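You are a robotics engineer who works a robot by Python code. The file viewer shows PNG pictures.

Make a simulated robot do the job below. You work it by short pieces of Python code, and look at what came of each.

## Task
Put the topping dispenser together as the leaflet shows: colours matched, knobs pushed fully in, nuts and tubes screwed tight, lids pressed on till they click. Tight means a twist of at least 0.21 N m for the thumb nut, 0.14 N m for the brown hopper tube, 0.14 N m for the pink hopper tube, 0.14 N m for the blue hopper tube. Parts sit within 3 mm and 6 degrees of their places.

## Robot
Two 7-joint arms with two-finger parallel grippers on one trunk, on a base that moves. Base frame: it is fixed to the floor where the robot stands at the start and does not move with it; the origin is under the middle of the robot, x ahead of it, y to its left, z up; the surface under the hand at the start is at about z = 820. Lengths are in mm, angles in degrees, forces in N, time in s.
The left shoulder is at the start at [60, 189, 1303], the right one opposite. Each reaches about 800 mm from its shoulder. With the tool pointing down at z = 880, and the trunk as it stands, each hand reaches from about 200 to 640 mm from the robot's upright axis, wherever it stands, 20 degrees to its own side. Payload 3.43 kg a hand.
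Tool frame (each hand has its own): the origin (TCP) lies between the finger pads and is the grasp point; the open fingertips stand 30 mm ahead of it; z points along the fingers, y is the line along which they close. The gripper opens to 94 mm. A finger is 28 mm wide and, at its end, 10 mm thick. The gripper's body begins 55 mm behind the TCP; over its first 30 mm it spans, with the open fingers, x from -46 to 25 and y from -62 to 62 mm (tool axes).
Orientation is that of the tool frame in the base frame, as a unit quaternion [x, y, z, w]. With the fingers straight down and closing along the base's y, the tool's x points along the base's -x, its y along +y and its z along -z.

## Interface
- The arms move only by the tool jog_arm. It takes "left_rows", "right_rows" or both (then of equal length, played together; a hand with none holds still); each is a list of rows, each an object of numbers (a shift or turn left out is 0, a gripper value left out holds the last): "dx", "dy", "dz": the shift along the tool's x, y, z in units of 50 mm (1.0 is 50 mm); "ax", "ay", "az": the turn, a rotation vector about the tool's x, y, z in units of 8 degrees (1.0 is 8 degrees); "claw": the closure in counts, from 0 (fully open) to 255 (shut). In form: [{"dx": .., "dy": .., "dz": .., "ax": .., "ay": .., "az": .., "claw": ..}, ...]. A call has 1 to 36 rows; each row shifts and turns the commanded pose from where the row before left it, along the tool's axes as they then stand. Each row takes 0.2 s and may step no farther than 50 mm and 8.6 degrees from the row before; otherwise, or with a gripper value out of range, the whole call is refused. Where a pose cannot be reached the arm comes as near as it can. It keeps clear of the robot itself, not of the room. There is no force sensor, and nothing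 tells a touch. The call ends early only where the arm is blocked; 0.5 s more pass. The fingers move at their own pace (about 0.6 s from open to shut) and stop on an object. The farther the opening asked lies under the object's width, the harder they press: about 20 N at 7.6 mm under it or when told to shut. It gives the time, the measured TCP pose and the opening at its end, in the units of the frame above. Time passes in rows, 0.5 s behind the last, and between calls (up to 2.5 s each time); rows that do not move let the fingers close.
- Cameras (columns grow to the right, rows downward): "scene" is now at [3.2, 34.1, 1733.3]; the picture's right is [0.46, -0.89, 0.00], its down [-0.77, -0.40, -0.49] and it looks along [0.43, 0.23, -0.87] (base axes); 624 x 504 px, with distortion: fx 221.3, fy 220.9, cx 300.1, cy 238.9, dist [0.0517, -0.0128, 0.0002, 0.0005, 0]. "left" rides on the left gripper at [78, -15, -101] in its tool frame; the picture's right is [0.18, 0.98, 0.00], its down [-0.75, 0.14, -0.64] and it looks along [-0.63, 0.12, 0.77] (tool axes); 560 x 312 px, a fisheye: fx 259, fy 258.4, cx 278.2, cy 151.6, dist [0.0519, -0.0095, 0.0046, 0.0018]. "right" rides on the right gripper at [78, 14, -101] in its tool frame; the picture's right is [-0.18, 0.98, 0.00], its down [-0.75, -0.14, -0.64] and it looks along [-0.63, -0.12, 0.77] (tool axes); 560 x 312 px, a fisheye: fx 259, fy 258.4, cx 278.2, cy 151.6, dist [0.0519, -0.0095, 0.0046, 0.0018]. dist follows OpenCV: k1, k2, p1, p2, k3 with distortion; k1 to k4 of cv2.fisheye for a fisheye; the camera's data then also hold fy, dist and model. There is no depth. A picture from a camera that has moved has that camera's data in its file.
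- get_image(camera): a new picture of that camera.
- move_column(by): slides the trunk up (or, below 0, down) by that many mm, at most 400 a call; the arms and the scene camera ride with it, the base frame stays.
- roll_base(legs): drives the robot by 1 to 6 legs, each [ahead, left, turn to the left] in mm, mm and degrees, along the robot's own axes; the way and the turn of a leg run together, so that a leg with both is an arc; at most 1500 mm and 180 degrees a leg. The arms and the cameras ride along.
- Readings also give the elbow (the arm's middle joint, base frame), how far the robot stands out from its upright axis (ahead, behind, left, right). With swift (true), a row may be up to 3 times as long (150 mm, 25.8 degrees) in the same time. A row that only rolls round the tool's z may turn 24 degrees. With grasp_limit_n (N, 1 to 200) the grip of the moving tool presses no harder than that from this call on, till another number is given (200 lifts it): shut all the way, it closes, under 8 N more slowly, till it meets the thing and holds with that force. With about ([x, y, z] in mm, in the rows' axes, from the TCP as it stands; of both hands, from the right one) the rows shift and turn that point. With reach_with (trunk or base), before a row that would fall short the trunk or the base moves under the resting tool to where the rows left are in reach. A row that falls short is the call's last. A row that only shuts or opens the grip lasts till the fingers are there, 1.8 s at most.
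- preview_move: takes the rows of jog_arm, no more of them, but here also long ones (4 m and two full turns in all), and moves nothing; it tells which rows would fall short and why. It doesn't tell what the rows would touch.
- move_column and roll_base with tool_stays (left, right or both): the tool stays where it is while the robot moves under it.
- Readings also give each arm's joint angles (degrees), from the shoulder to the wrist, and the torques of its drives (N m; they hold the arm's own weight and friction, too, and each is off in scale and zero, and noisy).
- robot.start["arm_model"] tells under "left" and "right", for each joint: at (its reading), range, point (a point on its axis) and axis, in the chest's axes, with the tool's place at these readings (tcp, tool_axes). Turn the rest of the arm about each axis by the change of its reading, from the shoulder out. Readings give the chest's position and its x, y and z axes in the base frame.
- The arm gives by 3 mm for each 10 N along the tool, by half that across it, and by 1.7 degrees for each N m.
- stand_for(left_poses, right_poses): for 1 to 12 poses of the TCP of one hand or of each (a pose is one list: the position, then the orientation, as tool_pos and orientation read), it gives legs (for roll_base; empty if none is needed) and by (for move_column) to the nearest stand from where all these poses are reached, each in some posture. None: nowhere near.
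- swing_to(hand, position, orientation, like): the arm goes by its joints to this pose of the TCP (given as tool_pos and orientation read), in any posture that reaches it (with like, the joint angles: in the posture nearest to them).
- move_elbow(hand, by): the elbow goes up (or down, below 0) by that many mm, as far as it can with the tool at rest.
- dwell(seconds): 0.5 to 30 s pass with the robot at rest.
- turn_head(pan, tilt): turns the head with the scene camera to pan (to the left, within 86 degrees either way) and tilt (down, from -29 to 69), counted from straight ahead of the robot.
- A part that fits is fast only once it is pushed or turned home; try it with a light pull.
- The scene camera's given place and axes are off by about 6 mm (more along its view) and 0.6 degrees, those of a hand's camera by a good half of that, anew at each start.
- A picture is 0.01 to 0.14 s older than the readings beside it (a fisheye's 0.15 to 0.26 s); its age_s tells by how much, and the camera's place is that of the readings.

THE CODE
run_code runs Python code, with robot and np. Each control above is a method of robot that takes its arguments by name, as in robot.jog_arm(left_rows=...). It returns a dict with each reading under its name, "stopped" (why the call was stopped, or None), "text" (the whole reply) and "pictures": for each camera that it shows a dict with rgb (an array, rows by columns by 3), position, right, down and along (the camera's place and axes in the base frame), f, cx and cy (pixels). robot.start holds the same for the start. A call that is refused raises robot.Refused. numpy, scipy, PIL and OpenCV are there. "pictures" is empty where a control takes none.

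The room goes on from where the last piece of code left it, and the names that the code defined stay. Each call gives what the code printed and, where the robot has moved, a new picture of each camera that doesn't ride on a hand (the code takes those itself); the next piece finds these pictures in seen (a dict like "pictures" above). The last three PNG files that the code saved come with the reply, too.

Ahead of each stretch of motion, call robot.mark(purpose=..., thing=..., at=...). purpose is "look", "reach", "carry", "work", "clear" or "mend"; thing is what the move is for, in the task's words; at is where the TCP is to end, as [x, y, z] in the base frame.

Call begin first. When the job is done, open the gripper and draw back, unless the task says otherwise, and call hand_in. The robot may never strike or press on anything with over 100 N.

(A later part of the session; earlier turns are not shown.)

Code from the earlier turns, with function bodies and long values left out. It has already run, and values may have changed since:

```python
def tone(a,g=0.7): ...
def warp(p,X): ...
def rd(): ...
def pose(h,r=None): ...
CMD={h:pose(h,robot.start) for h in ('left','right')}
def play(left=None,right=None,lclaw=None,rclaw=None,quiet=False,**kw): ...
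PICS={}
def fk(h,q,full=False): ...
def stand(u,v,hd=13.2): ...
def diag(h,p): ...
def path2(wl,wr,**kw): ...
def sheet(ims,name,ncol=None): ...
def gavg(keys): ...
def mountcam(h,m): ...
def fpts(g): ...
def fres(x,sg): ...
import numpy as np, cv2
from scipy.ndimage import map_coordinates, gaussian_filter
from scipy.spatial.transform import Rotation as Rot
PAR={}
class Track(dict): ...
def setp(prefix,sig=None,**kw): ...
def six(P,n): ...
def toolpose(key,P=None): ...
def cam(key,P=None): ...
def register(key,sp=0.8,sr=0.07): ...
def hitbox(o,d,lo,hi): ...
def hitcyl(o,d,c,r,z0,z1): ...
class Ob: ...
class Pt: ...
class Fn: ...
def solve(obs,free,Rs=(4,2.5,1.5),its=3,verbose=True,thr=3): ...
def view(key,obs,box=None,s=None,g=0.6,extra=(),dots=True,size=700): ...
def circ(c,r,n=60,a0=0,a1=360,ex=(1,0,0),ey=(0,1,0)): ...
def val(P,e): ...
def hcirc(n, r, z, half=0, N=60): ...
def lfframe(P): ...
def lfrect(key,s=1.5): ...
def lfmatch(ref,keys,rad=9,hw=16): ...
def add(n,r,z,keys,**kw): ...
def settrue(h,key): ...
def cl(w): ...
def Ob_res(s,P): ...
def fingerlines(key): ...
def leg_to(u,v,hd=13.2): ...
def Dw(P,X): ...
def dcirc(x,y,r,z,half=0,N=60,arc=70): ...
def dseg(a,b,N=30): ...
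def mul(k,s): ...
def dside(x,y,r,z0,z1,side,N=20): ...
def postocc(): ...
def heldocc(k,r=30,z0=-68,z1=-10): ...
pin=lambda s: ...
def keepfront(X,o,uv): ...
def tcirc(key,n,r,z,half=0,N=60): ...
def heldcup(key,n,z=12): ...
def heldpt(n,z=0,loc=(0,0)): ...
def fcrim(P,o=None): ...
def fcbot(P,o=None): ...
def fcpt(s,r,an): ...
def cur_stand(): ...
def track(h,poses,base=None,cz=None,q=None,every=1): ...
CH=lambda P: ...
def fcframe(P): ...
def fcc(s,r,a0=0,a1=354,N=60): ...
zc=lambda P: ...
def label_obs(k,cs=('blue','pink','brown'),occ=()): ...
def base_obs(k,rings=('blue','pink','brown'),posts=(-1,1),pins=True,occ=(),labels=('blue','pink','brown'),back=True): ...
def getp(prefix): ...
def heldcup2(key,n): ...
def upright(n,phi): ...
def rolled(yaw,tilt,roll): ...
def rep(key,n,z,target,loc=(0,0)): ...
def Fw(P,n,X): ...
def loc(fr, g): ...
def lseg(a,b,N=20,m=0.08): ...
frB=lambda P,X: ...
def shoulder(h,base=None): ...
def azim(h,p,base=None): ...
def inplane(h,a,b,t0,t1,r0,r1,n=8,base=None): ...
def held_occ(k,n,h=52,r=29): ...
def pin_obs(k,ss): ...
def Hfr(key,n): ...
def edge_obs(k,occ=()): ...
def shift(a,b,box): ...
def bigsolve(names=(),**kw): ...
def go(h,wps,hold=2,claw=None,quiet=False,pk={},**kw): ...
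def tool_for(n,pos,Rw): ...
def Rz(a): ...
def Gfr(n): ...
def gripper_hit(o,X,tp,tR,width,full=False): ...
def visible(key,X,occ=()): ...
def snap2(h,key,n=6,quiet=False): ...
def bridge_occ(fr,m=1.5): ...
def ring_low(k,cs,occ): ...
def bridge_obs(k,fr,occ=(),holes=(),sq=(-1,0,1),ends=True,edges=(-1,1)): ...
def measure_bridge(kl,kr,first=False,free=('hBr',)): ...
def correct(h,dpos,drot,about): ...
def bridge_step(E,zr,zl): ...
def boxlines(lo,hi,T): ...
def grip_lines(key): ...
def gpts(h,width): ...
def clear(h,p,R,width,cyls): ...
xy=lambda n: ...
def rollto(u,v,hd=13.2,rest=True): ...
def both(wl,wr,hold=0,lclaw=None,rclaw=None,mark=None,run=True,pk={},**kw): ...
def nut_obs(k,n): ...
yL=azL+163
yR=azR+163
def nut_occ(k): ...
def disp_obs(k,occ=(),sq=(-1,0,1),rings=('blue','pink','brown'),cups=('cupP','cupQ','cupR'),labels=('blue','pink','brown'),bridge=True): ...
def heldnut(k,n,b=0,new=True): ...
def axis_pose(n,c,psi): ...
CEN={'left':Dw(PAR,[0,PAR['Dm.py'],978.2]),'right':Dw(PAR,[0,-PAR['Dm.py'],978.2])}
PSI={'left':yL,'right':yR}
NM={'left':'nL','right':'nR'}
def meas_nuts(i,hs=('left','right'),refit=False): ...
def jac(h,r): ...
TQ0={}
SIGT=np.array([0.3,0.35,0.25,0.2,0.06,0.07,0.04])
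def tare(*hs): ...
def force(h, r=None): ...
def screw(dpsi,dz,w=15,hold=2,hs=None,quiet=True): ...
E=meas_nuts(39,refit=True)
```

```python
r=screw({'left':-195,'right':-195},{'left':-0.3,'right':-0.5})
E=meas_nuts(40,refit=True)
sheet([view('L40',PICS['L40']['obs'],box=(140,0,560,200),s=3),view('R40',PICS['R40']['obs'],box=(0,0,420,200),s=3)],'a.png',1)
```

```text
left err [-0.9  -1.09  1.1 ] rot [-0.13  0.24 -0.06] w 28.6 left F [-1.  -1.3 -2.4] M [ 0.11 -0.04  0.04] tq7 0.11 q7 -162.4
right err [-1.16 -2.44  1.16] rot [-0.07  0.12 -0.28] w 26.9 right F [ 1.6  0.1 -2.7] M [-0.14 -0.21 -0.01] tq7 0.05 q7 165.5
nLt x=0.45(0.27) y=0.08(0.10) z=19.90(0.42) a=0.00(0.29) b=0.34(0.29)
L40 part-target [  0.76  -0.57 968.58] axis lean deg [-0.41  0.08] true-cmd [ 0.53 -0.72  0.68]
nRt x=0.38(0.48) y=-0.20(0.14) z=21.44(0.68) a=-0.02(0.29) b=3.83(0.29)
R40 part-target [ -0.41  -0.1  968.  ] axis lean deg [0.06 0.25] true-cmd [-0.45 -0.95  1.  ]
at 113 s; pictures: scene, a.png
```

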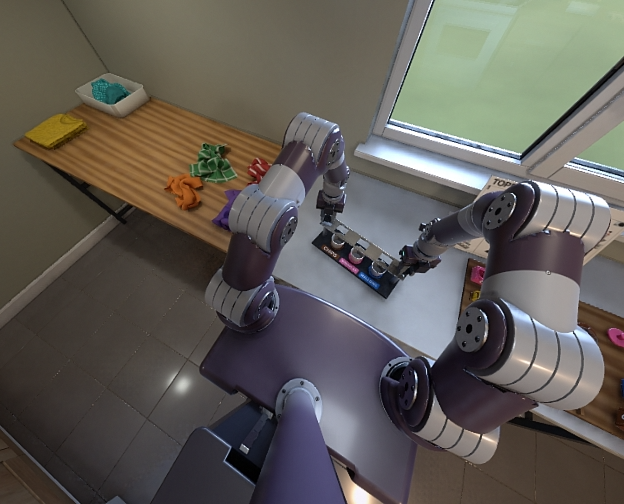

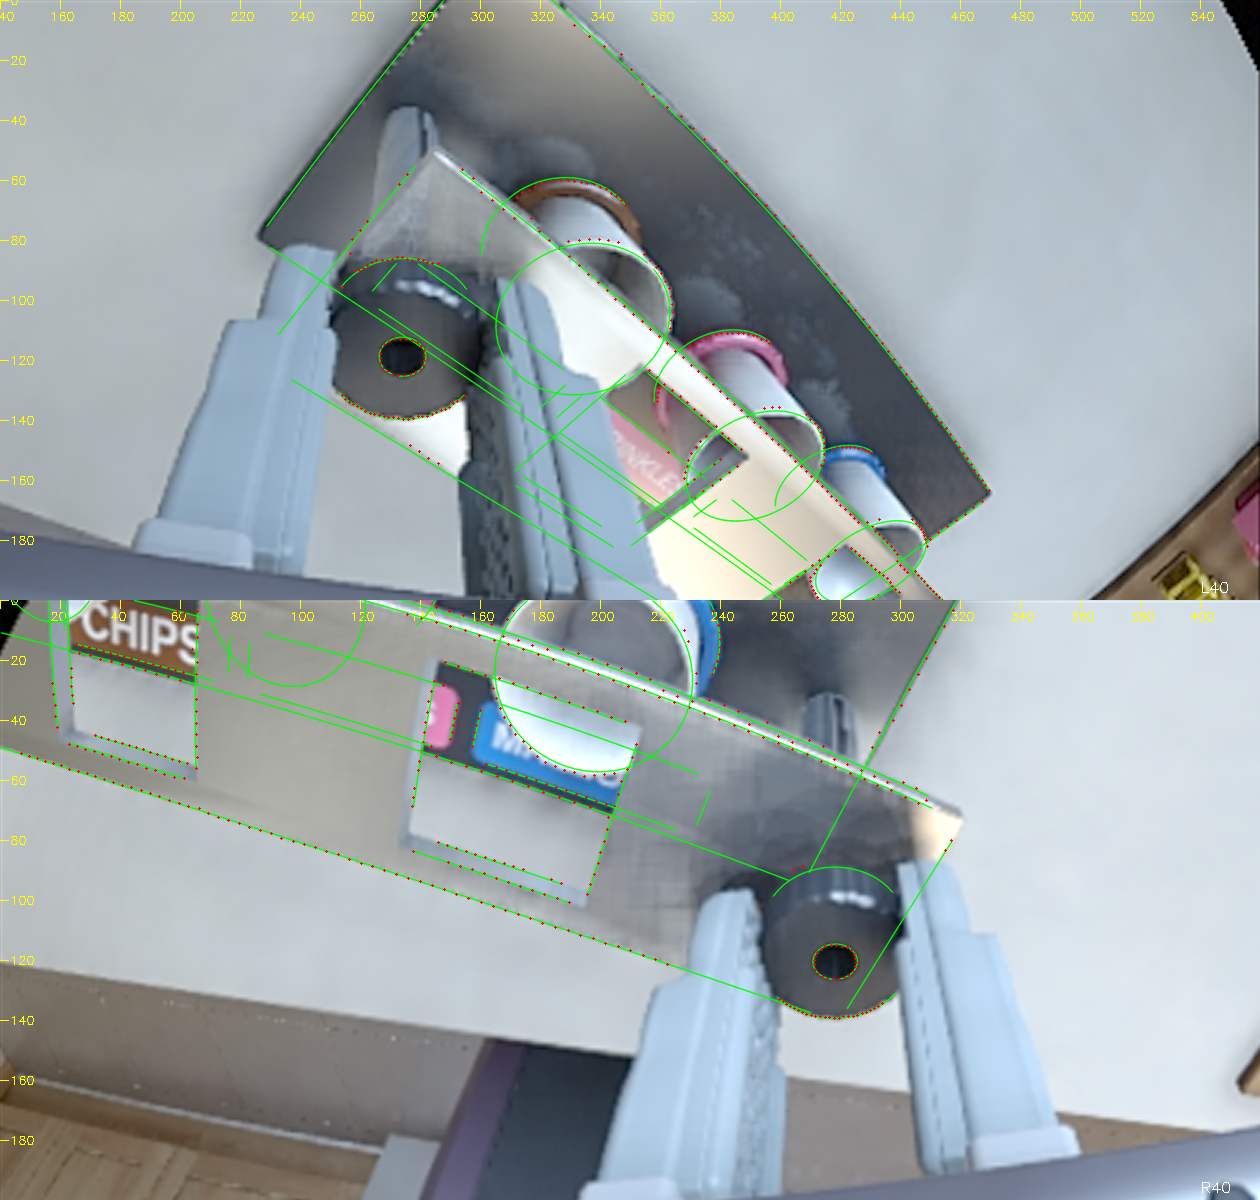

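```python
def rewind(hs,dpsi,opening,w=22):
    n=int(np.ceil(abs(dpsi)/w))+1; wt=np.ones(n); wt[0]=wt[-1]=0.5; s=np.cumsum(wt)/wt.sum(); a={}
    for h in hs:
        ps=[axis_pose(NM[h],CEN[h],PSI[h]+dpsi*t) for t in s]; PSI[h]+=dpsi
        a[h]=[CMD[h]]+ps+[ps[-1]]*2; a[h[0]+'claw']=[cl(opening)]+[None]*(n+1)+[255]
    return play(**a,swift=True)
for n in('nL','nR'):
    for k,v in dict(x=0,y=0,z=20.3,a=0,b=0).items(): PAR[n+'.'+k]=v
print(CEN)
r=rewind(('left','right'),325,42); tare()
E=meas_nuts(41,refit=True)
r=screw({'left':-160,'right':-160},{'left':-0.8,'right':-0.8})
```

```text
{'left': array([347.14, 933.82, 967.9 ]), 'right': array([344.19, 603.8 , 967.  ])}
t 117.9 stopped None base [-99.2, 666.5, 13.4] chest [-94.5, 665.2, 1253.8]
left [344.9 932.4 988.4] err [-2.2 -1.4  0.2] rot [ 0.02  0.23 -0.03] w 29.1 q [-3.8, 42.2, 21.8, 85.5, -0.1, 30.4, 163.0] tq [-0.38, -13.49, -9.37, -4.29, 0.12, -0.21, 0.05]
right [342.9 603.1 987.1] err [-1.3 -0.7 -0.2] rot [-0.23 -0.12  0.01] w 28.4 q [-4.8, 25.9, 38.2, 95.6, -0.5, 20.3, -162.0] tq [-1.49, -8.3, -8.11, -4.62, 0.08, 0.1, -0.03]
nLt x=0.52(0.26) y=0.05(0.10) z=18.93(0.40) a=0.06(0.29) b=0.16(0.29)
L41 part-target [ -0.42  -0.49 967.47] axis lean deg [0.08 0.06] true-cmd [-0.81 -0.63 -0.43]
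nRt x=0.05(0.48) y=-0.09(0.14) z=19.54(0.65) a=0.02(0.29) b=0.02(0.29)
R41 part-target [ -0.06  -0.08 967.38] axis lean deg [ 0.06 -0.02] true-cmd [-0.1  -0.82  0.38]
left err [-1.84 -0.72 -0.  ] rot [ 0.    0.   -0.18] w 29.1 left F [ 0.2  0.1 -3.1] M [0.1  0.02 0.03] tq7 0.1 q7 2.8
right err [-1.39 -0.9   0.1 ] rot [-0.15  0.21 -0.05] w 28.3 right F [-0.5  0.2  0. ] M [ 0.03  0.13 -0.03] tq7 -0.02 q7 -2.5
at 121 s; pictures: scene
```

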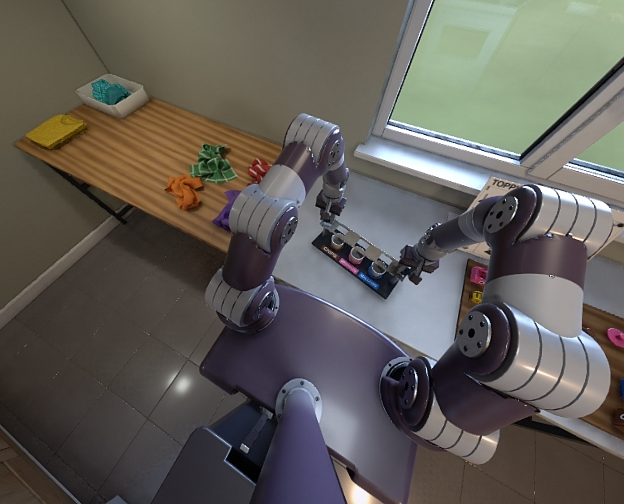

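```python
SGN={'left':-1,'right':1}; T7={'left':0.075,'right':0.01}
def twist(h): return SGN[h]*(rd()[h+'_joint torques'][6]-T7[h])
def screw_until(hs,chunks,pitch,lim,w=15):
    hs=list(hs)
    for d in chunks:
        if not hs: break
        screw({h:-d for h in hs},{h:-pitch*d/360 for h in hs},w=w,hold=0)
        print({h:round(twist(h),2) for h in hs}); hs=[h for h in hs if twist(h)<lim]
    return hs
hs=screw_until(('left','right'),(83,82),1.5,0.2); print(hs)
```

```text
left err [-1.84 -0.72  0.15] rot [-0.16 -0.03  0.14] w 29.1 left F [-0.8 -0.2 -0.5] M [-0.03 -0.01 -0.02] tq7 0.02 q7 -80.2
right err [-1.59 -1.2   0.25] rot [0.02 0.26 0.04] w 28.3 right F [-0.5  1.5 -2.4] M [ 0.19 -0.05 -0.01] tq7 -0.06 q7 80.3
{'left': 0.05, 'right': -0.07}
left err [-1.94 -0.72  0.19] rot [-0.03  0.11 -0.06] w 29.1 left F [-0.2  0.9 -2.6] M [0.04 0.13 0.02] tq7 0.08 q7 -162.2
right err [-1.79 -1.2   0.29] rot [-0.1   0.33 -0.17] w 28.0 right F [ 2.3 -3.7 -3.1] M [ 0.04  0.11 -0.08] tq7 0.03 q7 162.1
{'left': -0.01, 'right': 0.02}
['left', 'right']
at 124 s; pictures: scene
```

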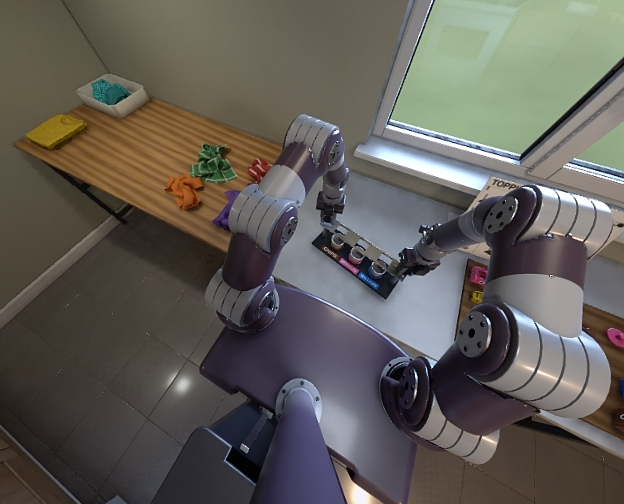

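```python
E=meas_nuts(42,refit=True)
print('nut tops',E['left'][2]+20.3-PAR['nLt.z'],E['right'][2]+20.3-PAR['nRt.z'])
r=rewind(('left','right'),325,42); tare()
hs=screw_until(('left','right'),(65,65,65,65,65),1.5,0.2); print(hs,PSI)
```

```text
nLt x=0.26(0.25) y=0.08(0.09) z=19.41(0.40) a=0.01(0.29) b=0.01(0.29)
L42 part-target [ -0.41  -0.92 965.29] axis lean deg [-0.05  0.  ] true-cmd [-0.76 -1.03 -1.12]
nRt x=0.67(0.43) y=-0.03(0.13) z=18.89(0.61) a=-0.06(0.29) b=0.09(0.29)
R42 part-target [ -2.23  -0.06 965.98] axis lean deg [-0.49  0.2 ] true-cmd [-2.08 -0.88  0.47]
nut tops 966.179063574526 967.3885686421722
t 129.1 stopped None base [-99.2, 666.5, 13.4] chest [-95.2, 664.3, 1254.4]
left [345.3 932.1 987.1] err [-1.8 -1.7  0.4] rot [0.01 0.11 0.31] w 29.1 q [-3.8, 40.6, 25.7, 82.9, 0.0, 30.7, 163.3] tq [0.03, -13.2, -9.7, -4.44, -0.01, -0.3, 0.06]
right [342.9 602.9 986.6] err [-1.3 -0.9  0.8] rot [-0.35  0.34  0.24] w 28.9 q [-4.7, 26.8, 37.3, 95.7, -0.7, 20.4, -162.3] tq [-1.08, -7.53, -8.27, -4.2, 0.16, 0.23, 0.02]
left err [-2.14 -1.92  0.46] rot [-0.16 -0.02 -0.25] w 29.0 left F [-2.9  2.1 -2.3] M [ 0.08 -0.04  0.05] tq7 0.12 q7 97.5
right err [-1.59 -1.4   0.86] rot [-0.23  0.28 -0.22] w 28.9 right F [ 1.2 -1.  -3.9] M [-0.1  -0.17  0.03] tq7 0.03 q7 -97.2
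{'left': -0.04, 'right': 0.02}
left err [-1.04 -1.22  1.13] rot [-0.19  0.17  0.21] w 29.0 left F [0.8 0.3 0.2] M [-0.1  -0.08  0.01] tq7 0.05 q7 32.5
right err [-1.19 -1.5   1.43] rot [-0.3   0.37 -0.29] w 28.9 right F [ 2.   2.7 -4.4] M [-0.24 -0.24  0.02] tq7 0.07 q7 -31.9
{'left': 0.02, 'right': 0.06}
left err [-1.04 -0.92  1.1 ] rot [-0.09  0.13 -0.08] w 28.8 left F [-0.8 -0.2 -1.9] M [ 0.01 -0.03 -0.01] tq7 0.05 q7 -32.3
right err [-1.29 -1.1   1.4 ] rot [ 0.03  0.23 -0.15] w 28.9 right F [ 2.4 -2.6 -3.3] M [-0.13 -0.21  0.02] tq7 0.04 q7 32.3
{'left': 0.02, 'right': 0.03}
left err [-0.84 -0.82  1.17] rot [ 0.08  0.08 -0.13] w 28.8 left F [-1.5 -0.1 -2.6] M [ 0.03 -0.02 -0.01] tq7 0.05 q7 -97.0
right err [-1.79 -1.2   1.47] rot [-0.1   0.23  0.02] w 28.9 right F [ 2.7 -3.2 -3. ] M [-0.09 -0.17 -0.01] tq7 0.06 q7 97.2
{'left': 0.02, 'right': 0.05}
left err [-1.04 -1.42 -0.96] rot [ 0.22  0.05 -0.06] w 28.8 left F [-0.6 -1.  -2.8] M [-0.04  0.04 -0.01] tq7 0.04 q7 -161.7
right err [-1.49 -1.4   1.44] rot [-0.07  0.22  0.19] w 28.9 right F [ 0.   0.3 -2.4] M [-0.09 -0.05 -0.03] tq7 0.07 q7 162.1
{'left': 0.03, 'right': 0.06}
['left', 'right'] {'left': -152.76098117569748, 'right': -144.55528922171592}
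at 137 s; pictures: scene
```

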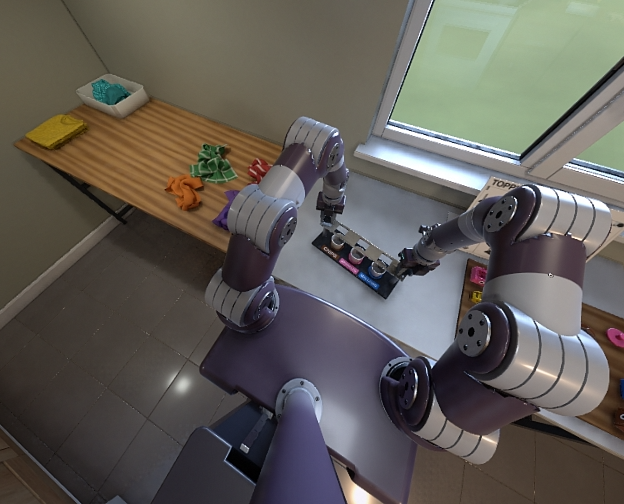

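```python
E=meas_nuts(43,refit=True)
print('nut tops',E['left'][2]+20.3-PAR['nLt.z'],E['right'][2]+20.3-PAR['nRt.z'])
sheet([view(k,[],box=(235,70,320,150),s=6) for k in ('L40','L42','L43','R40','R42','R43')],'a.png',3)
sheet([view('L43',[],box=(0,0,560,200),s=3),view('R43',[],box=(0,0,560,200),s=3)],'b.png',1)
```

```text
nLt x=-0.25(0.25) y=0.10(0.09) z=18.72(0.39) a=-0.00(0.29) b=-0.06(0.29)
L43 part-target [ -0.15  -0.55 963.66] axis lean deg [0.03 0.28] true-cmd [-0.52 -0.77 -1.39]
nRt x=-0.03(0.44) y=-0.05(0.13) z=18.38(0.61) a=-0.04(0.29) b=0.07(0.29)
R43 part-target [ -1.46   0.27 964.66] axis lean deg [-0.42  0.23] true-cmd [-1.34 -0.56  0.5 ]
nut tops 965.248624072277 966.5799252838564
at 137 s; pictures: a.png, b.png
```

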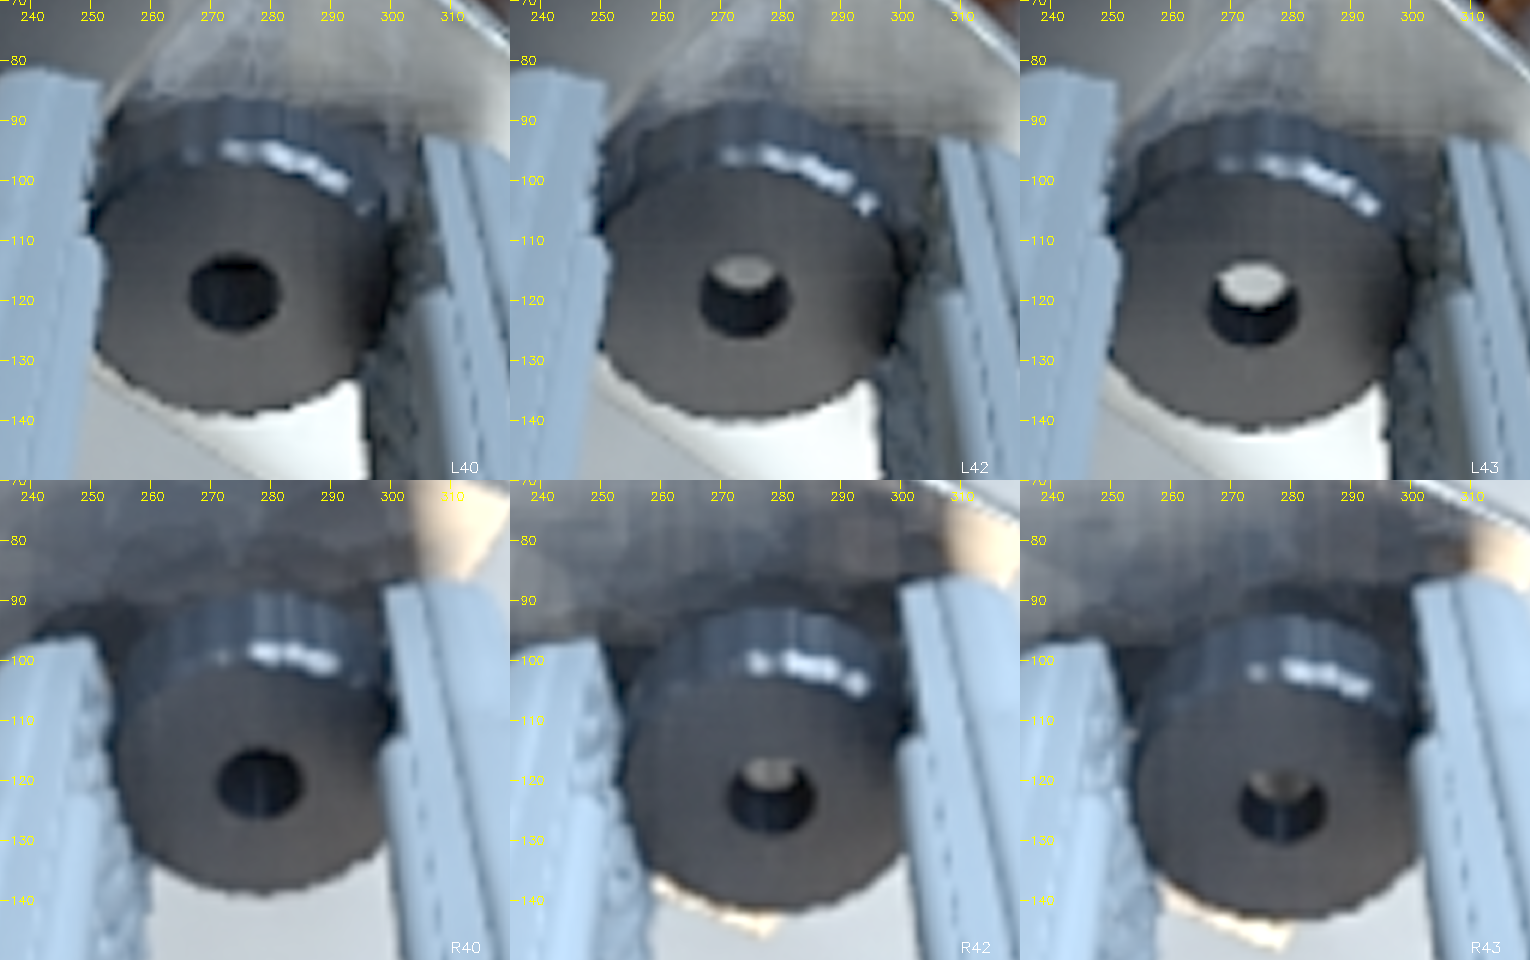

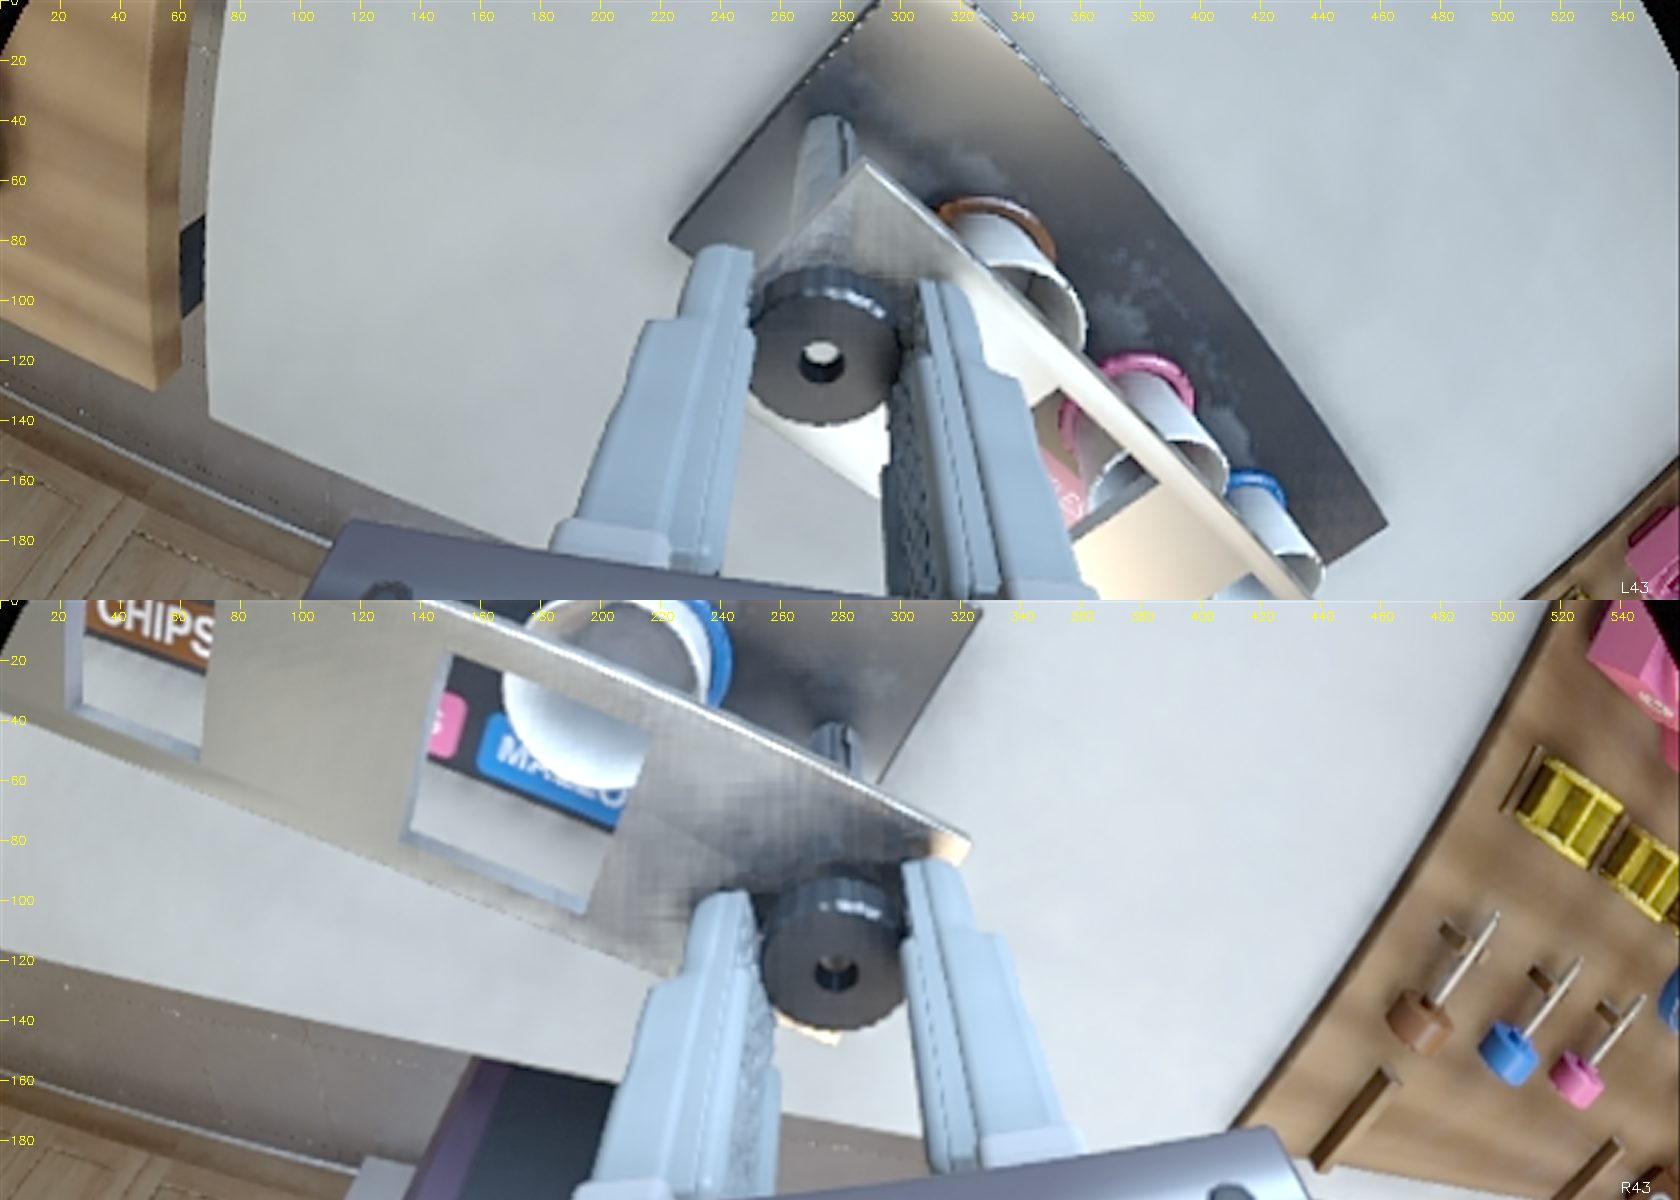

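```python
CEN['left'][2]+=0.7; CEN['right'][2]+=0.9; T7={'left':0.065,'right':0.01}
r=rewind(('left','right'),325,42); tare()
hs=screw_until(('left','right'),(82,81,81,81),1.25,0.2); print(hs,PSI)
```

```text
t 142.0 stopped None base [-99.2, 666.5, 13.4] chest [-93.5, 664.5, 1254.7]
left [346.1 932.1 984.6] err [-1.  -1.7 -1.5] rot [ 0.12  0.11 -0.03] w 27.9 q [-3.7, 39.6, 28.0, 81.2, 0.0, 31.3, 162.9] tq [0.59, -13.52, -8.74, -3.5, -0.25, -0.01, 0.08]
right [343.8 602.4 985.9] err [-0.4 -1.4  0.5] rot [-0.23  0.34  0.36] w 28.9 q [-4.7, 26.9, 37.4, 95.8, -0.4, 20.1, -162.6] tq [-1.89, -7.6, -7.31, -3.63, 0.1, 0.71, 0.06]
left err [-1.34 -1.92 -1.47] rot [0.16 0.   0.25] w 27.8 left F [ 2.3 -2.7 -1.6] M [-0.22 -0.08  0.02] tq7 0.07 q7 81.5
right err [-0.79 -1.8   0.53] rot [-0.26  0.22  0.15] w 28.9 right F [ 2.8  0.3 -0.9] M [0.14 0.01 0.05] tq7 -0.02 q7 -80.3
{'left': -0.01, 'right': -0.03}
left err [-2.44 -1.02  1.01] rot [ 0.24 -0.1   0.28] w 27.8 left F [ 2.  -2.6 -0.2] M [-0.16  0.08  0.02] tq7 0.08 q7 0.6
right err [-1.79 -1.5  -0.09] rot [-0.18  0.44  0.16] w 28.9 right F [ 3.5 -0.2 -1.8] M [ 0.1  -0.02  0.02] tq7 0.02 q7 0.2
{'left': -0.01, 'right': 0.01}
left err [-2.14 -0.62  0.99] rot [-0.12  0.23  0.15] w 27.8 left F [ 1.9 -1.2 -0.3] M [-0.07  0.17  0.04] tq7 0.11 q7 -81.0
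right err [-1.59 -1.   -0.11] rot [-0.23  0.28 -0.04] w 28.9 right F [ 4.8 -3.6  0.8] M [-0.01 -0.1  -0.06] tq7 0.13 q7 81.9
{'left': -0.04, 'right': 0.12}
left err [-1.04 -0.92 -0.93] rot [-0.11  0.45  0.19] w 27.8 left F [ 3.7 -2.   2. ] M [0.09 0.13 0.04] tq7 0.14 q7 -162.0
right err [-0.49 -0.1   0.47] rot [-0.21  0.29 -0.17] w 28.4 right F [ 1.1 -3.8  5.2] M [ 0.08 -0.15  0.04] tq7 0.01 q7 162.8
{'left': -0.08, 'right': 0.0}
['left', 'right'] {'left': -152.76098117569748, 'right': -144.55528922171592}
at 150 s; pictures: scene
```

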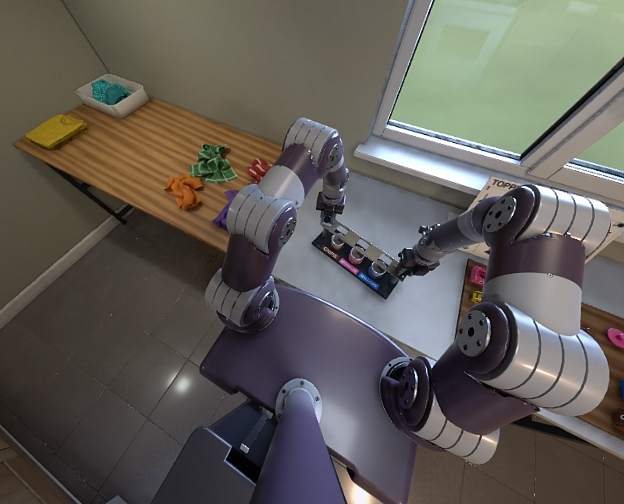

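```python
E=meas_nuts(44,refit=True)
print('nut tops',E['left'][2]+20.3-PAR['nLt.z'],E['right'][2]+20.3-PAR['nRt.z'])
sheet([view(k,[],box=(235,70,320,150),s=6) for k in ('L42','L43','L44','R42','R43','R44')],'a.png',3)
```

```text
nLt x=-0.30(0.25) y=0.04(0.09) z=19.08(0.40) a=-0.00(0.29) b=0.01(0.29)
L44 part-target [  0.88  -0.35 963.82] axis lean deg [-0.64  0.  ] true-cmd [ 0.74 -0.46 -0.81]
nRt x=0.36(0.42) y=0.02(0.13) z=17.97(0.58) a=-0.01(0.29) b=0.07(0.29)
R44 part-target [  0.69   0.22 963.52] axis lean deg [-0.27  0.04] true-cmd [ 0.76 -0.55 -0.41]
nut tops 965.0348009393819 965.8492216927011
at 150 s; pictures: a.png
```

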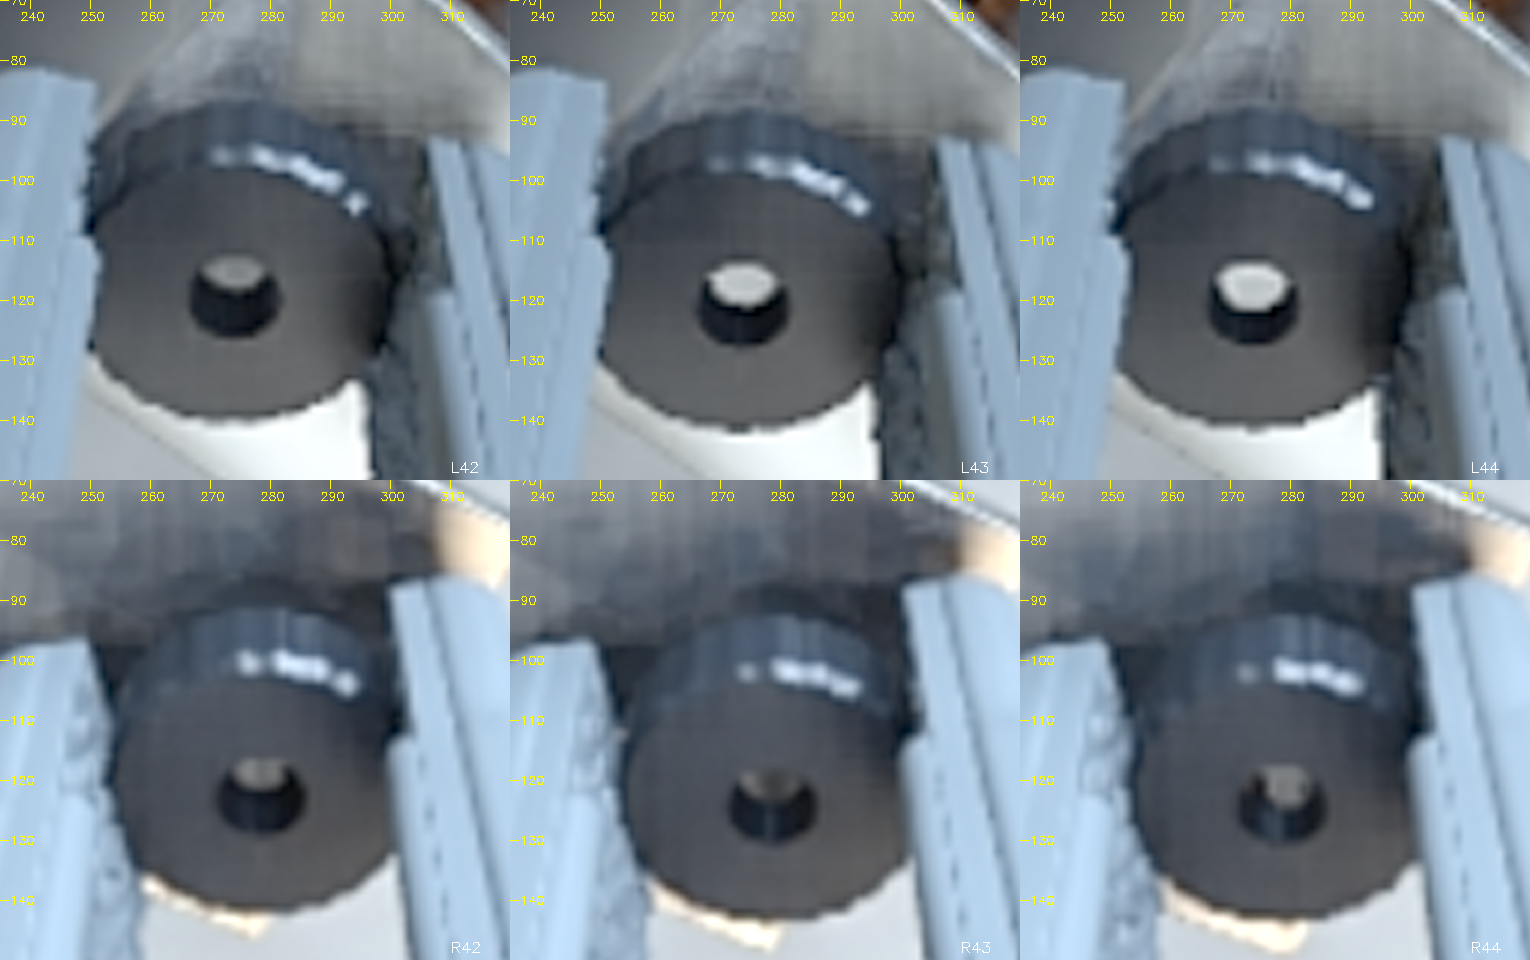

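```python
def unwrap(k,n,r0,r1,z=0):
    tp,tR=toolpose(k); an=np.radians(np.arange(0,360,0.5)); rr=np.linspace(r0,r1,60)
    Q=Rot.from_rotvec(np.radians([PAR[n+'.a'],PAR[n+'.b'],0])); c0=np.array([PAR[n+'.x'],PAR[n+'.y'],PAR[n+'.z']])
    X=np.stack([rr[:,None]*np.cos(an),rr[:,None]*np.sin(an),np.full((60,len(an)),float(z))],-1)
    W=tp+tR.apply(c0+Q.apply(X.reshape(-1,3))); return warp(cam(k),W.reshape(X.shape))
def knurl(k,b=0,show_=None):
    n='tmp'; setp(n,x=(0.2,0.3),y=(0,1),z=(19.5,2),a=(0,0.01),b=(b,0.01)); o=heldnut(k,n,new=False); solve(o,[n],Rs=(3,2),verbose=False)
    A=unwrap(k,n,12,17).mean(2)[:,250:470]; g=np.gradient(gaussian_filter(A,(1,0.5)),axis=0).clip(0)**2; r=(g*np.linspace(12,17,60)[:,None]).sum(0)/g.sum(0); an=np.arange(250,470)*0.5
    r=r-gaussian_filter(r,20); S={m:(r*np.exp(-1j*m*np.radians(an))).mean()*2 for m in range(14,40)}; m=max(S,key=lambda m:abs(S[m]))
    print(k,'z',round(PAR['tmp.z'],2),'best',m,round(abs(S[m]),2),'phase24 deg',round(np.degrees(np.angle(S[24]))/24,1),round(abs(S[24]),2)); return tone(np.repeat(np.repeat(A[...,None],3,2),4,1))
ims=[knurl(k) for k in ('L33','L35','L39','L40','L41','L42','L43','L44')]+[knurl(k,3.7) for k in('R35','R39','R40')]+[knurl(k) for k in('R41','R42','R43','R44')]
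sheet(ims,'a.png',1)
```

```text
L33 z 20.2 best 23 0.16 phase24 deg -3.7 0.13
L35 z 20.07 best 23 0.13 phase24 deg -3.5 0.12
L39 z 20.39 best 14 0.26 phase24 deg -0.6 0.14
L40 z 20.16 best 23 0.15 phase24 deg -1.0 0.13
L41 z 19.05 best 23 0.16 phase24 deg 3.0 0.15
L42 z 19.32 best 23 0.15 phase24 deg 2.8 0.13
L43 z 18.28 best 23 0.13 phase24 deg 7.3 0.13
L44 z 18.62 best 24 0.15 phase24 deg -3.9 0.15
R35 z 21.28 best 22 0.15 phase24 deg -6.9 0.11
R39 z 21.39 best 18 0.23 phase24 deg -5.4 0.17
R40 z 21.78 best 24 0.14 phase24 deg 7.1 0.14
R41 z 19.32 best 23 0.13 phase24 deg -3.2 0.1
R42 z 19.36 best 21 0.11 phase24 deg -2.2 0.04
R43 z 18.1 best 23 0.17 phase24 deg 4.3 0.14
R44 z 17.89 best 23 0.2 phase24 deg 6.8 0.19
at 150 s; pictures: a.png
```

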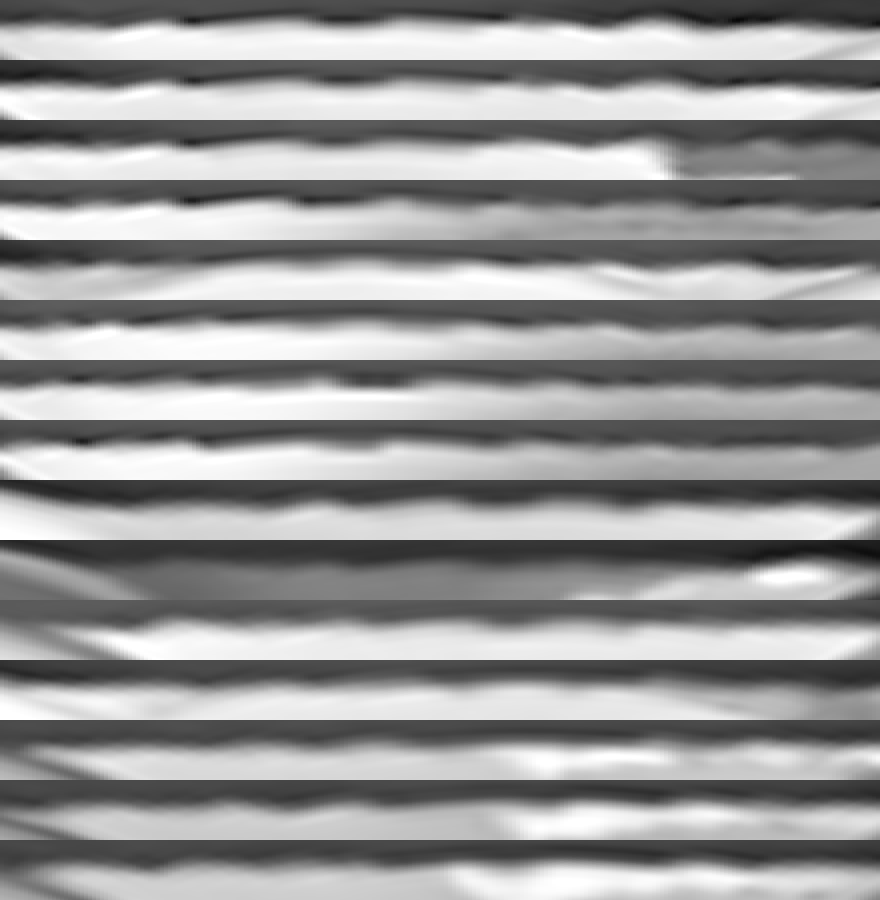

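```python
def phase(h,k):
    snap2(h,k,n=4,quiet=True); n='tmp'; setp(n,x=(0.2,0.3),y=(0,1),z=(19.5,2),a=(0,0.01),b=(0,0.01)); o=heldnut(k,n,new=False); solve(o,[n],Rs=(3,2),verbose=False)
    A=unwrap(k,n,12,17).mean(2)[:,250:470]; g=np.gradient(gaussian_filter(A,(1,0.5)),axis=0).clip(0)**2; r=(g*np.linspace(12,17,60)[:,None]).sum(0)/g.sum(0); an=np.arange(250,470)*0.5
    r=r-gaussian_filter(r,20); S=(r*np.exp(-24j*np.radians(an))).mean()*2
    return round(np.degrees(np.angle(S))/24,1),round(abs(S),2),round(PAR['tmp.z'],1)
CEN['left'][2]+=0.0; CEN['right'][2]+=0.3
r=rewind(('left','right'),330,42); tare()
print([phase(h,h[0].upper()+'45') for h in ('left','right')])
hs=['left','right']
for i in range(4):
    hs=screw_until(hs,(82.5,),1.4,0.2); print([phase(h,h[0].upper()+'45_%d'%i) for h in ('left','right')])
    if not hs: break
print(hs,PSI)
```

```text
t 155.3 stopped None base [-99.2, 666.5, 13.4] chest [-94.4, 666.0, 1254.9]
left [345.6 932.  987.1] err [-1.5 -1.8  2.2] rot [-0.   -0.    0.35] w 29.0 q [-3.8, 39.0, 29.3, 80.1, 0.0, 31.6, 168.3] tq [-0.42, -11.76, -9.01, -4.3, 0.13, -0.35, 0.03]
right [344.2 602.6 987. ] err [ 0.  -1.2  2.5] rot [-0.01  0.11 -0.17] w 27.0 q [-4.6, 27.0, 36.8, 96.4, -0.1, 19.8, -167.6] tq [-1.46, -7.66, -8.11, -4.6, -0.02, 0.31, 0.06]
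[(np.float64(-4.8), np.float64(0.14), np.float64(19.9)), (np.float64(5.9), np.float64(0.15), np.float64(20.3))]
left err [-1.04 -2.62  2.09] rot [-0.25  0.23  0.04] w 28.7 left F [ 2.   1.8 -2.5] M [0.11 0.01 0.02] tq7 0.07 q7 85.1
right err [-0.19 -1.6   2.49] rot [-0.   -0.    0.13] w 27.0 right F [-1.5 -0.1 -1.5] M [0.24 0.01 0.01] tq7 0.0 q7 -85.6
{'left': -0.01, 'right': -0.01}
[(np.float64(-4.2), np.float64(0.16), np.float64(19.9)), (np.float64(-6.0), np.float64(0.06), np.float64(20.5))]
left err [-1.24 -2.22  0.41] rot [-0.11 -0.01  0.39] w 27.5 left F [-1.1 -0.6  1.4] M [ 0.01  0.06 -0.13] tq7 -0.1 q7 3.4
right err [-1.89 -2.4   1.41] rot [0.11 0.02 0.76] w 27.0 right F [-1.6  0.2 -3. ] M [ 0.25 -0.38 -0.35] tq7 0.38 q7 -3.9
{'left': 0.17, 'right': 0.37}
[(np.float64(3.0), np.float64(0.05), np.float64(20.3)), (np.float64(1.8), np.float64(0.09), np.float64(20.7))]
left err [-1.94 -1.32 -0.37] rot [-0.23 -0.12  0.21] w 29.5 left F [-0.9  3.2  2.9] M [ 0.06 -0.13 -0.1 ] tq7 -0.06 q7 -79.8
{'left': 0.12}
[(np.float64(3.4), np.float64(0.1), np.float64(18.7)), (np.float64(1.5), np.float64(0.05), np.float64(20.3))]
left err [-0.74 -0.62  0.05] rot [0.   0.   0.31] w 29.4 left F [-1.3  1.   3.5] M [ 0.13  0.03 -0.05] tq7 0.0 q7 -161.5
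{'left': 0.07}
[(np.float64(-1.6), np.float64(0.14), np.float64(17.8)), (np.float64(1.0), np.float64(0.09), np.float64(20.1))]
['left'] {'left': -152.76098117569748, 'right': 20.444710778284076}
at 163 s; pictures: scene
```

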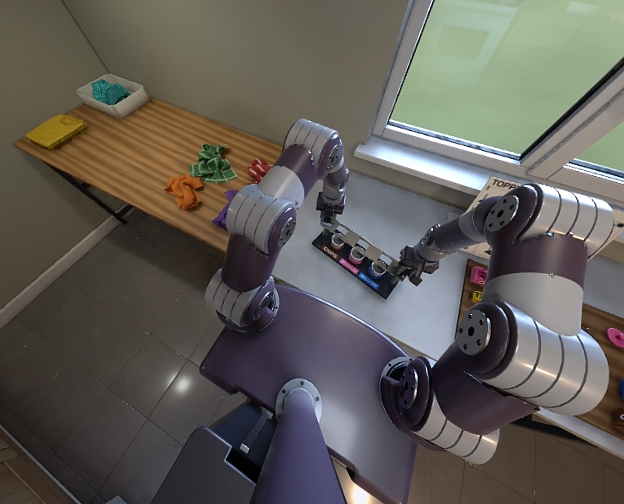

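```python
def tq_avg(h):
    return twist(h)
for i in range(4):
    screw({'left':-2.2},{'left':0},hold=0); print(round(twist('left'),2),'right',round(twist('right'),2))
    if twist('left')>0.27: break
```

```text
left err [-0.74 -0.72 -0.05] rot [0.09 0.14 0.39] w 29.5 left F [-1.4  0.2  0.7] M [ 0.11 -0.07 -0.17] tq7 -0.13 q7 -163.7
0.2 right -0.12
left err [-0.84 -0.82 -0.15] rot [0.07 0.25 0.93] w 29.5 left F [-2.6  0.1  4.4] M [ 0.12 -0.16 -0.09] tq7 -0.05 q7 -165.4
0.12 right -0.09
left err [-1.04 -0.82 -0.15] rot [-0.27  0.18  0.34] w 29.3 left F [-1.3 -0.6  3.5] M [ 0.14 -0.   -0.14] tq7 -0.09 q7 -168.6
0.15 right -0.05
left err [-1.24 -0.92 -0.15] rot [-0.02  0.11  0.56] w 29.3 left F [-1.8 -0.1  3.3] M [ 0.21 -0.18 -0.09] tq7 -0.03 q7 -170.4
0.1 right 0.0
at 165 s; pictures: scene
```

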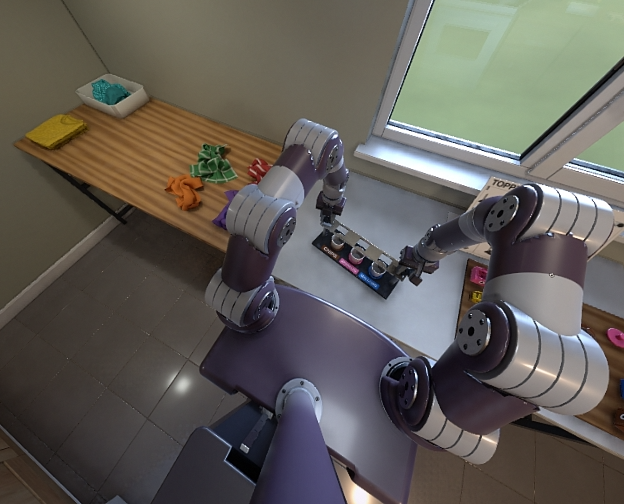

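```python
CEN['left'][2]+=1.8
dps=185; n=10; wt=np.ones(n); wt[0]=wt[-1]=0.5; s=np.cumsum(wt)/wt.sum()
ps=[axis_pose('nL',CEN['left'],PSI['left']+dps*t) for t in s]; PSI['left']+=dps
r=play(left=[CMD['left']]+ps+[ps[-1]]*2,lclaw=[cl(42)]+[None]*(n+1)+[255],swift=True,grasp_limit_n=200); tare('left')
print(phase('left','L46'))
for d in (6,5,5,5):
    screw({'left':-d},{'left':0},hold=0); print(round(twist('left'),2),phase('left','L46b'))
    if twist('left')>0.29: break
```

```text
t 168.5 stopped None base [-99.2, 666.5, 13.4] chest [-95.7, 664.2, 1255.1]
left [346.8 931.4 985.6] err [-0.3 -2.4  0.2] rot [0.04 0.36 0.21] w 28.5 q [-3.8, 39.0, 29.9, 79.3, -0.1, 31.9, 14.4] tq [-0.49, -12.76, -9.29, -4.22, 0.03, 0.0, 0.13]
(np.float64(3.3), np.float64(0.05), np.float64(20.7))
left err [-0.44 -2.52  0.25] rot [-0.18  0.44  0.62] w 28.8 left F [0.6 0.  0.2] M [-0.11  0.02 -0.2 ] tq7 -0.09 q7 8.8
0.15 (np.float64(6.5), np.float64(0.14), np.float64(20.7))
left err [-0.74 -2.72  0.25] rot [0.1  0.13 0.66] w 28.3 left F [-0.1 -0.3  0.7] M [-0.2  -0.02 -0.11] tq7 -0.01 q7 4.2
0.07 (np.float64(-2.7), np.float64(0.1), np.float64(20.6))
left err [-0.64 -2.72  0.05] rot [-0.01  0.23  0.13] w 27.3 left F [ 0.5 -0.2 -2.7] M [-0.12 -0.05 -0.12] tq7 -0.01 q7 -1.4
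0.07 (np.float64(4.1), np.float64(0.15), np.float64(20.5))
left err [-0.84 -2.62  0.05] rot [-0.12  0.11  1.11] w 27.3 left F [ 0.4  0.1 -2.8] M [-0.01 -0.08 -0.44] tq7 -0.31 q7 -6.0
0.38 (np.float64(5.3), np.float64(0.24), np.float64(20.4))
at 171 s; pictures: scene
```

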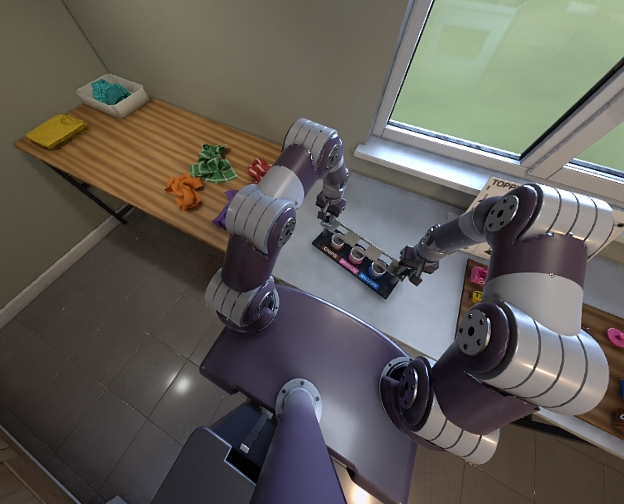

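```python
robot.mark(purpose='clear',thing='thumb nuts',at=list(map(float,CMD['left'][0])))
r=play(left=[CMD['left']],right=[CMD['right']],lclaw=cl(50),rclaw=cl(50))
snap2('left','L47');snap2('right','R47')
sheet([view('L4',[],box=(45,22,125,100),s=7),view('L6',[],box=(362,48,435,122),s=7.3),view('R7',[],box=(25,103,85,158),s=9.5),view('R0',[],box=(100,0,170,52),s=8),view('R6',[],box=(125,0,195,52),s=8),view('L0',[],box=(20,58,75,140),s=6.5)],'a.png',3)
sheet([view('L6',[],box=(0,0,90,118),s=6),view('R0',[],box=(125,48,195,113),s=8),view('R11',[],box=(195,110,235,160),s=11)],'b.png',3)
```

```text
t 172.4 stopped None base [-99.2, 666.5, 13.4] chest [-94.3, 665.1, 1254.6]
left [347.  933.  985.1] err [-0.1 -0.8 -0.3] rot [-0.35  0.22 -0.03] w 50.3 q [-3.8, 39.0, 30.0, 79.4, 0.2, 31.6, -7.0] tq [0.03, -13.18, -9.04, -3.8, 0.02, -0.08, 0.09]
right [343.1 602.7 984.1] err [-1.1 -1.1  0.2] rot [ 0.09  0.13 -0.16] w 50.0 q [-4.6, 27.3, 36.9, 96.3, 0.3, 19.4, -2.9] tq [-2.32, -7.83, -7.48, -4.24, 0.16, 0.15, 0.02]
L47 tool-cmd [-0.1 -0.8 -0.3] camtcp-cmd [-0.5 -3.  -1. ]
R47 tool-cmd [-1.1 -1.1  0.2] camtcp-cmd [-1.3 -0.5 -0.3]
at 172 s; pictures: scene, a.png, b.png
```

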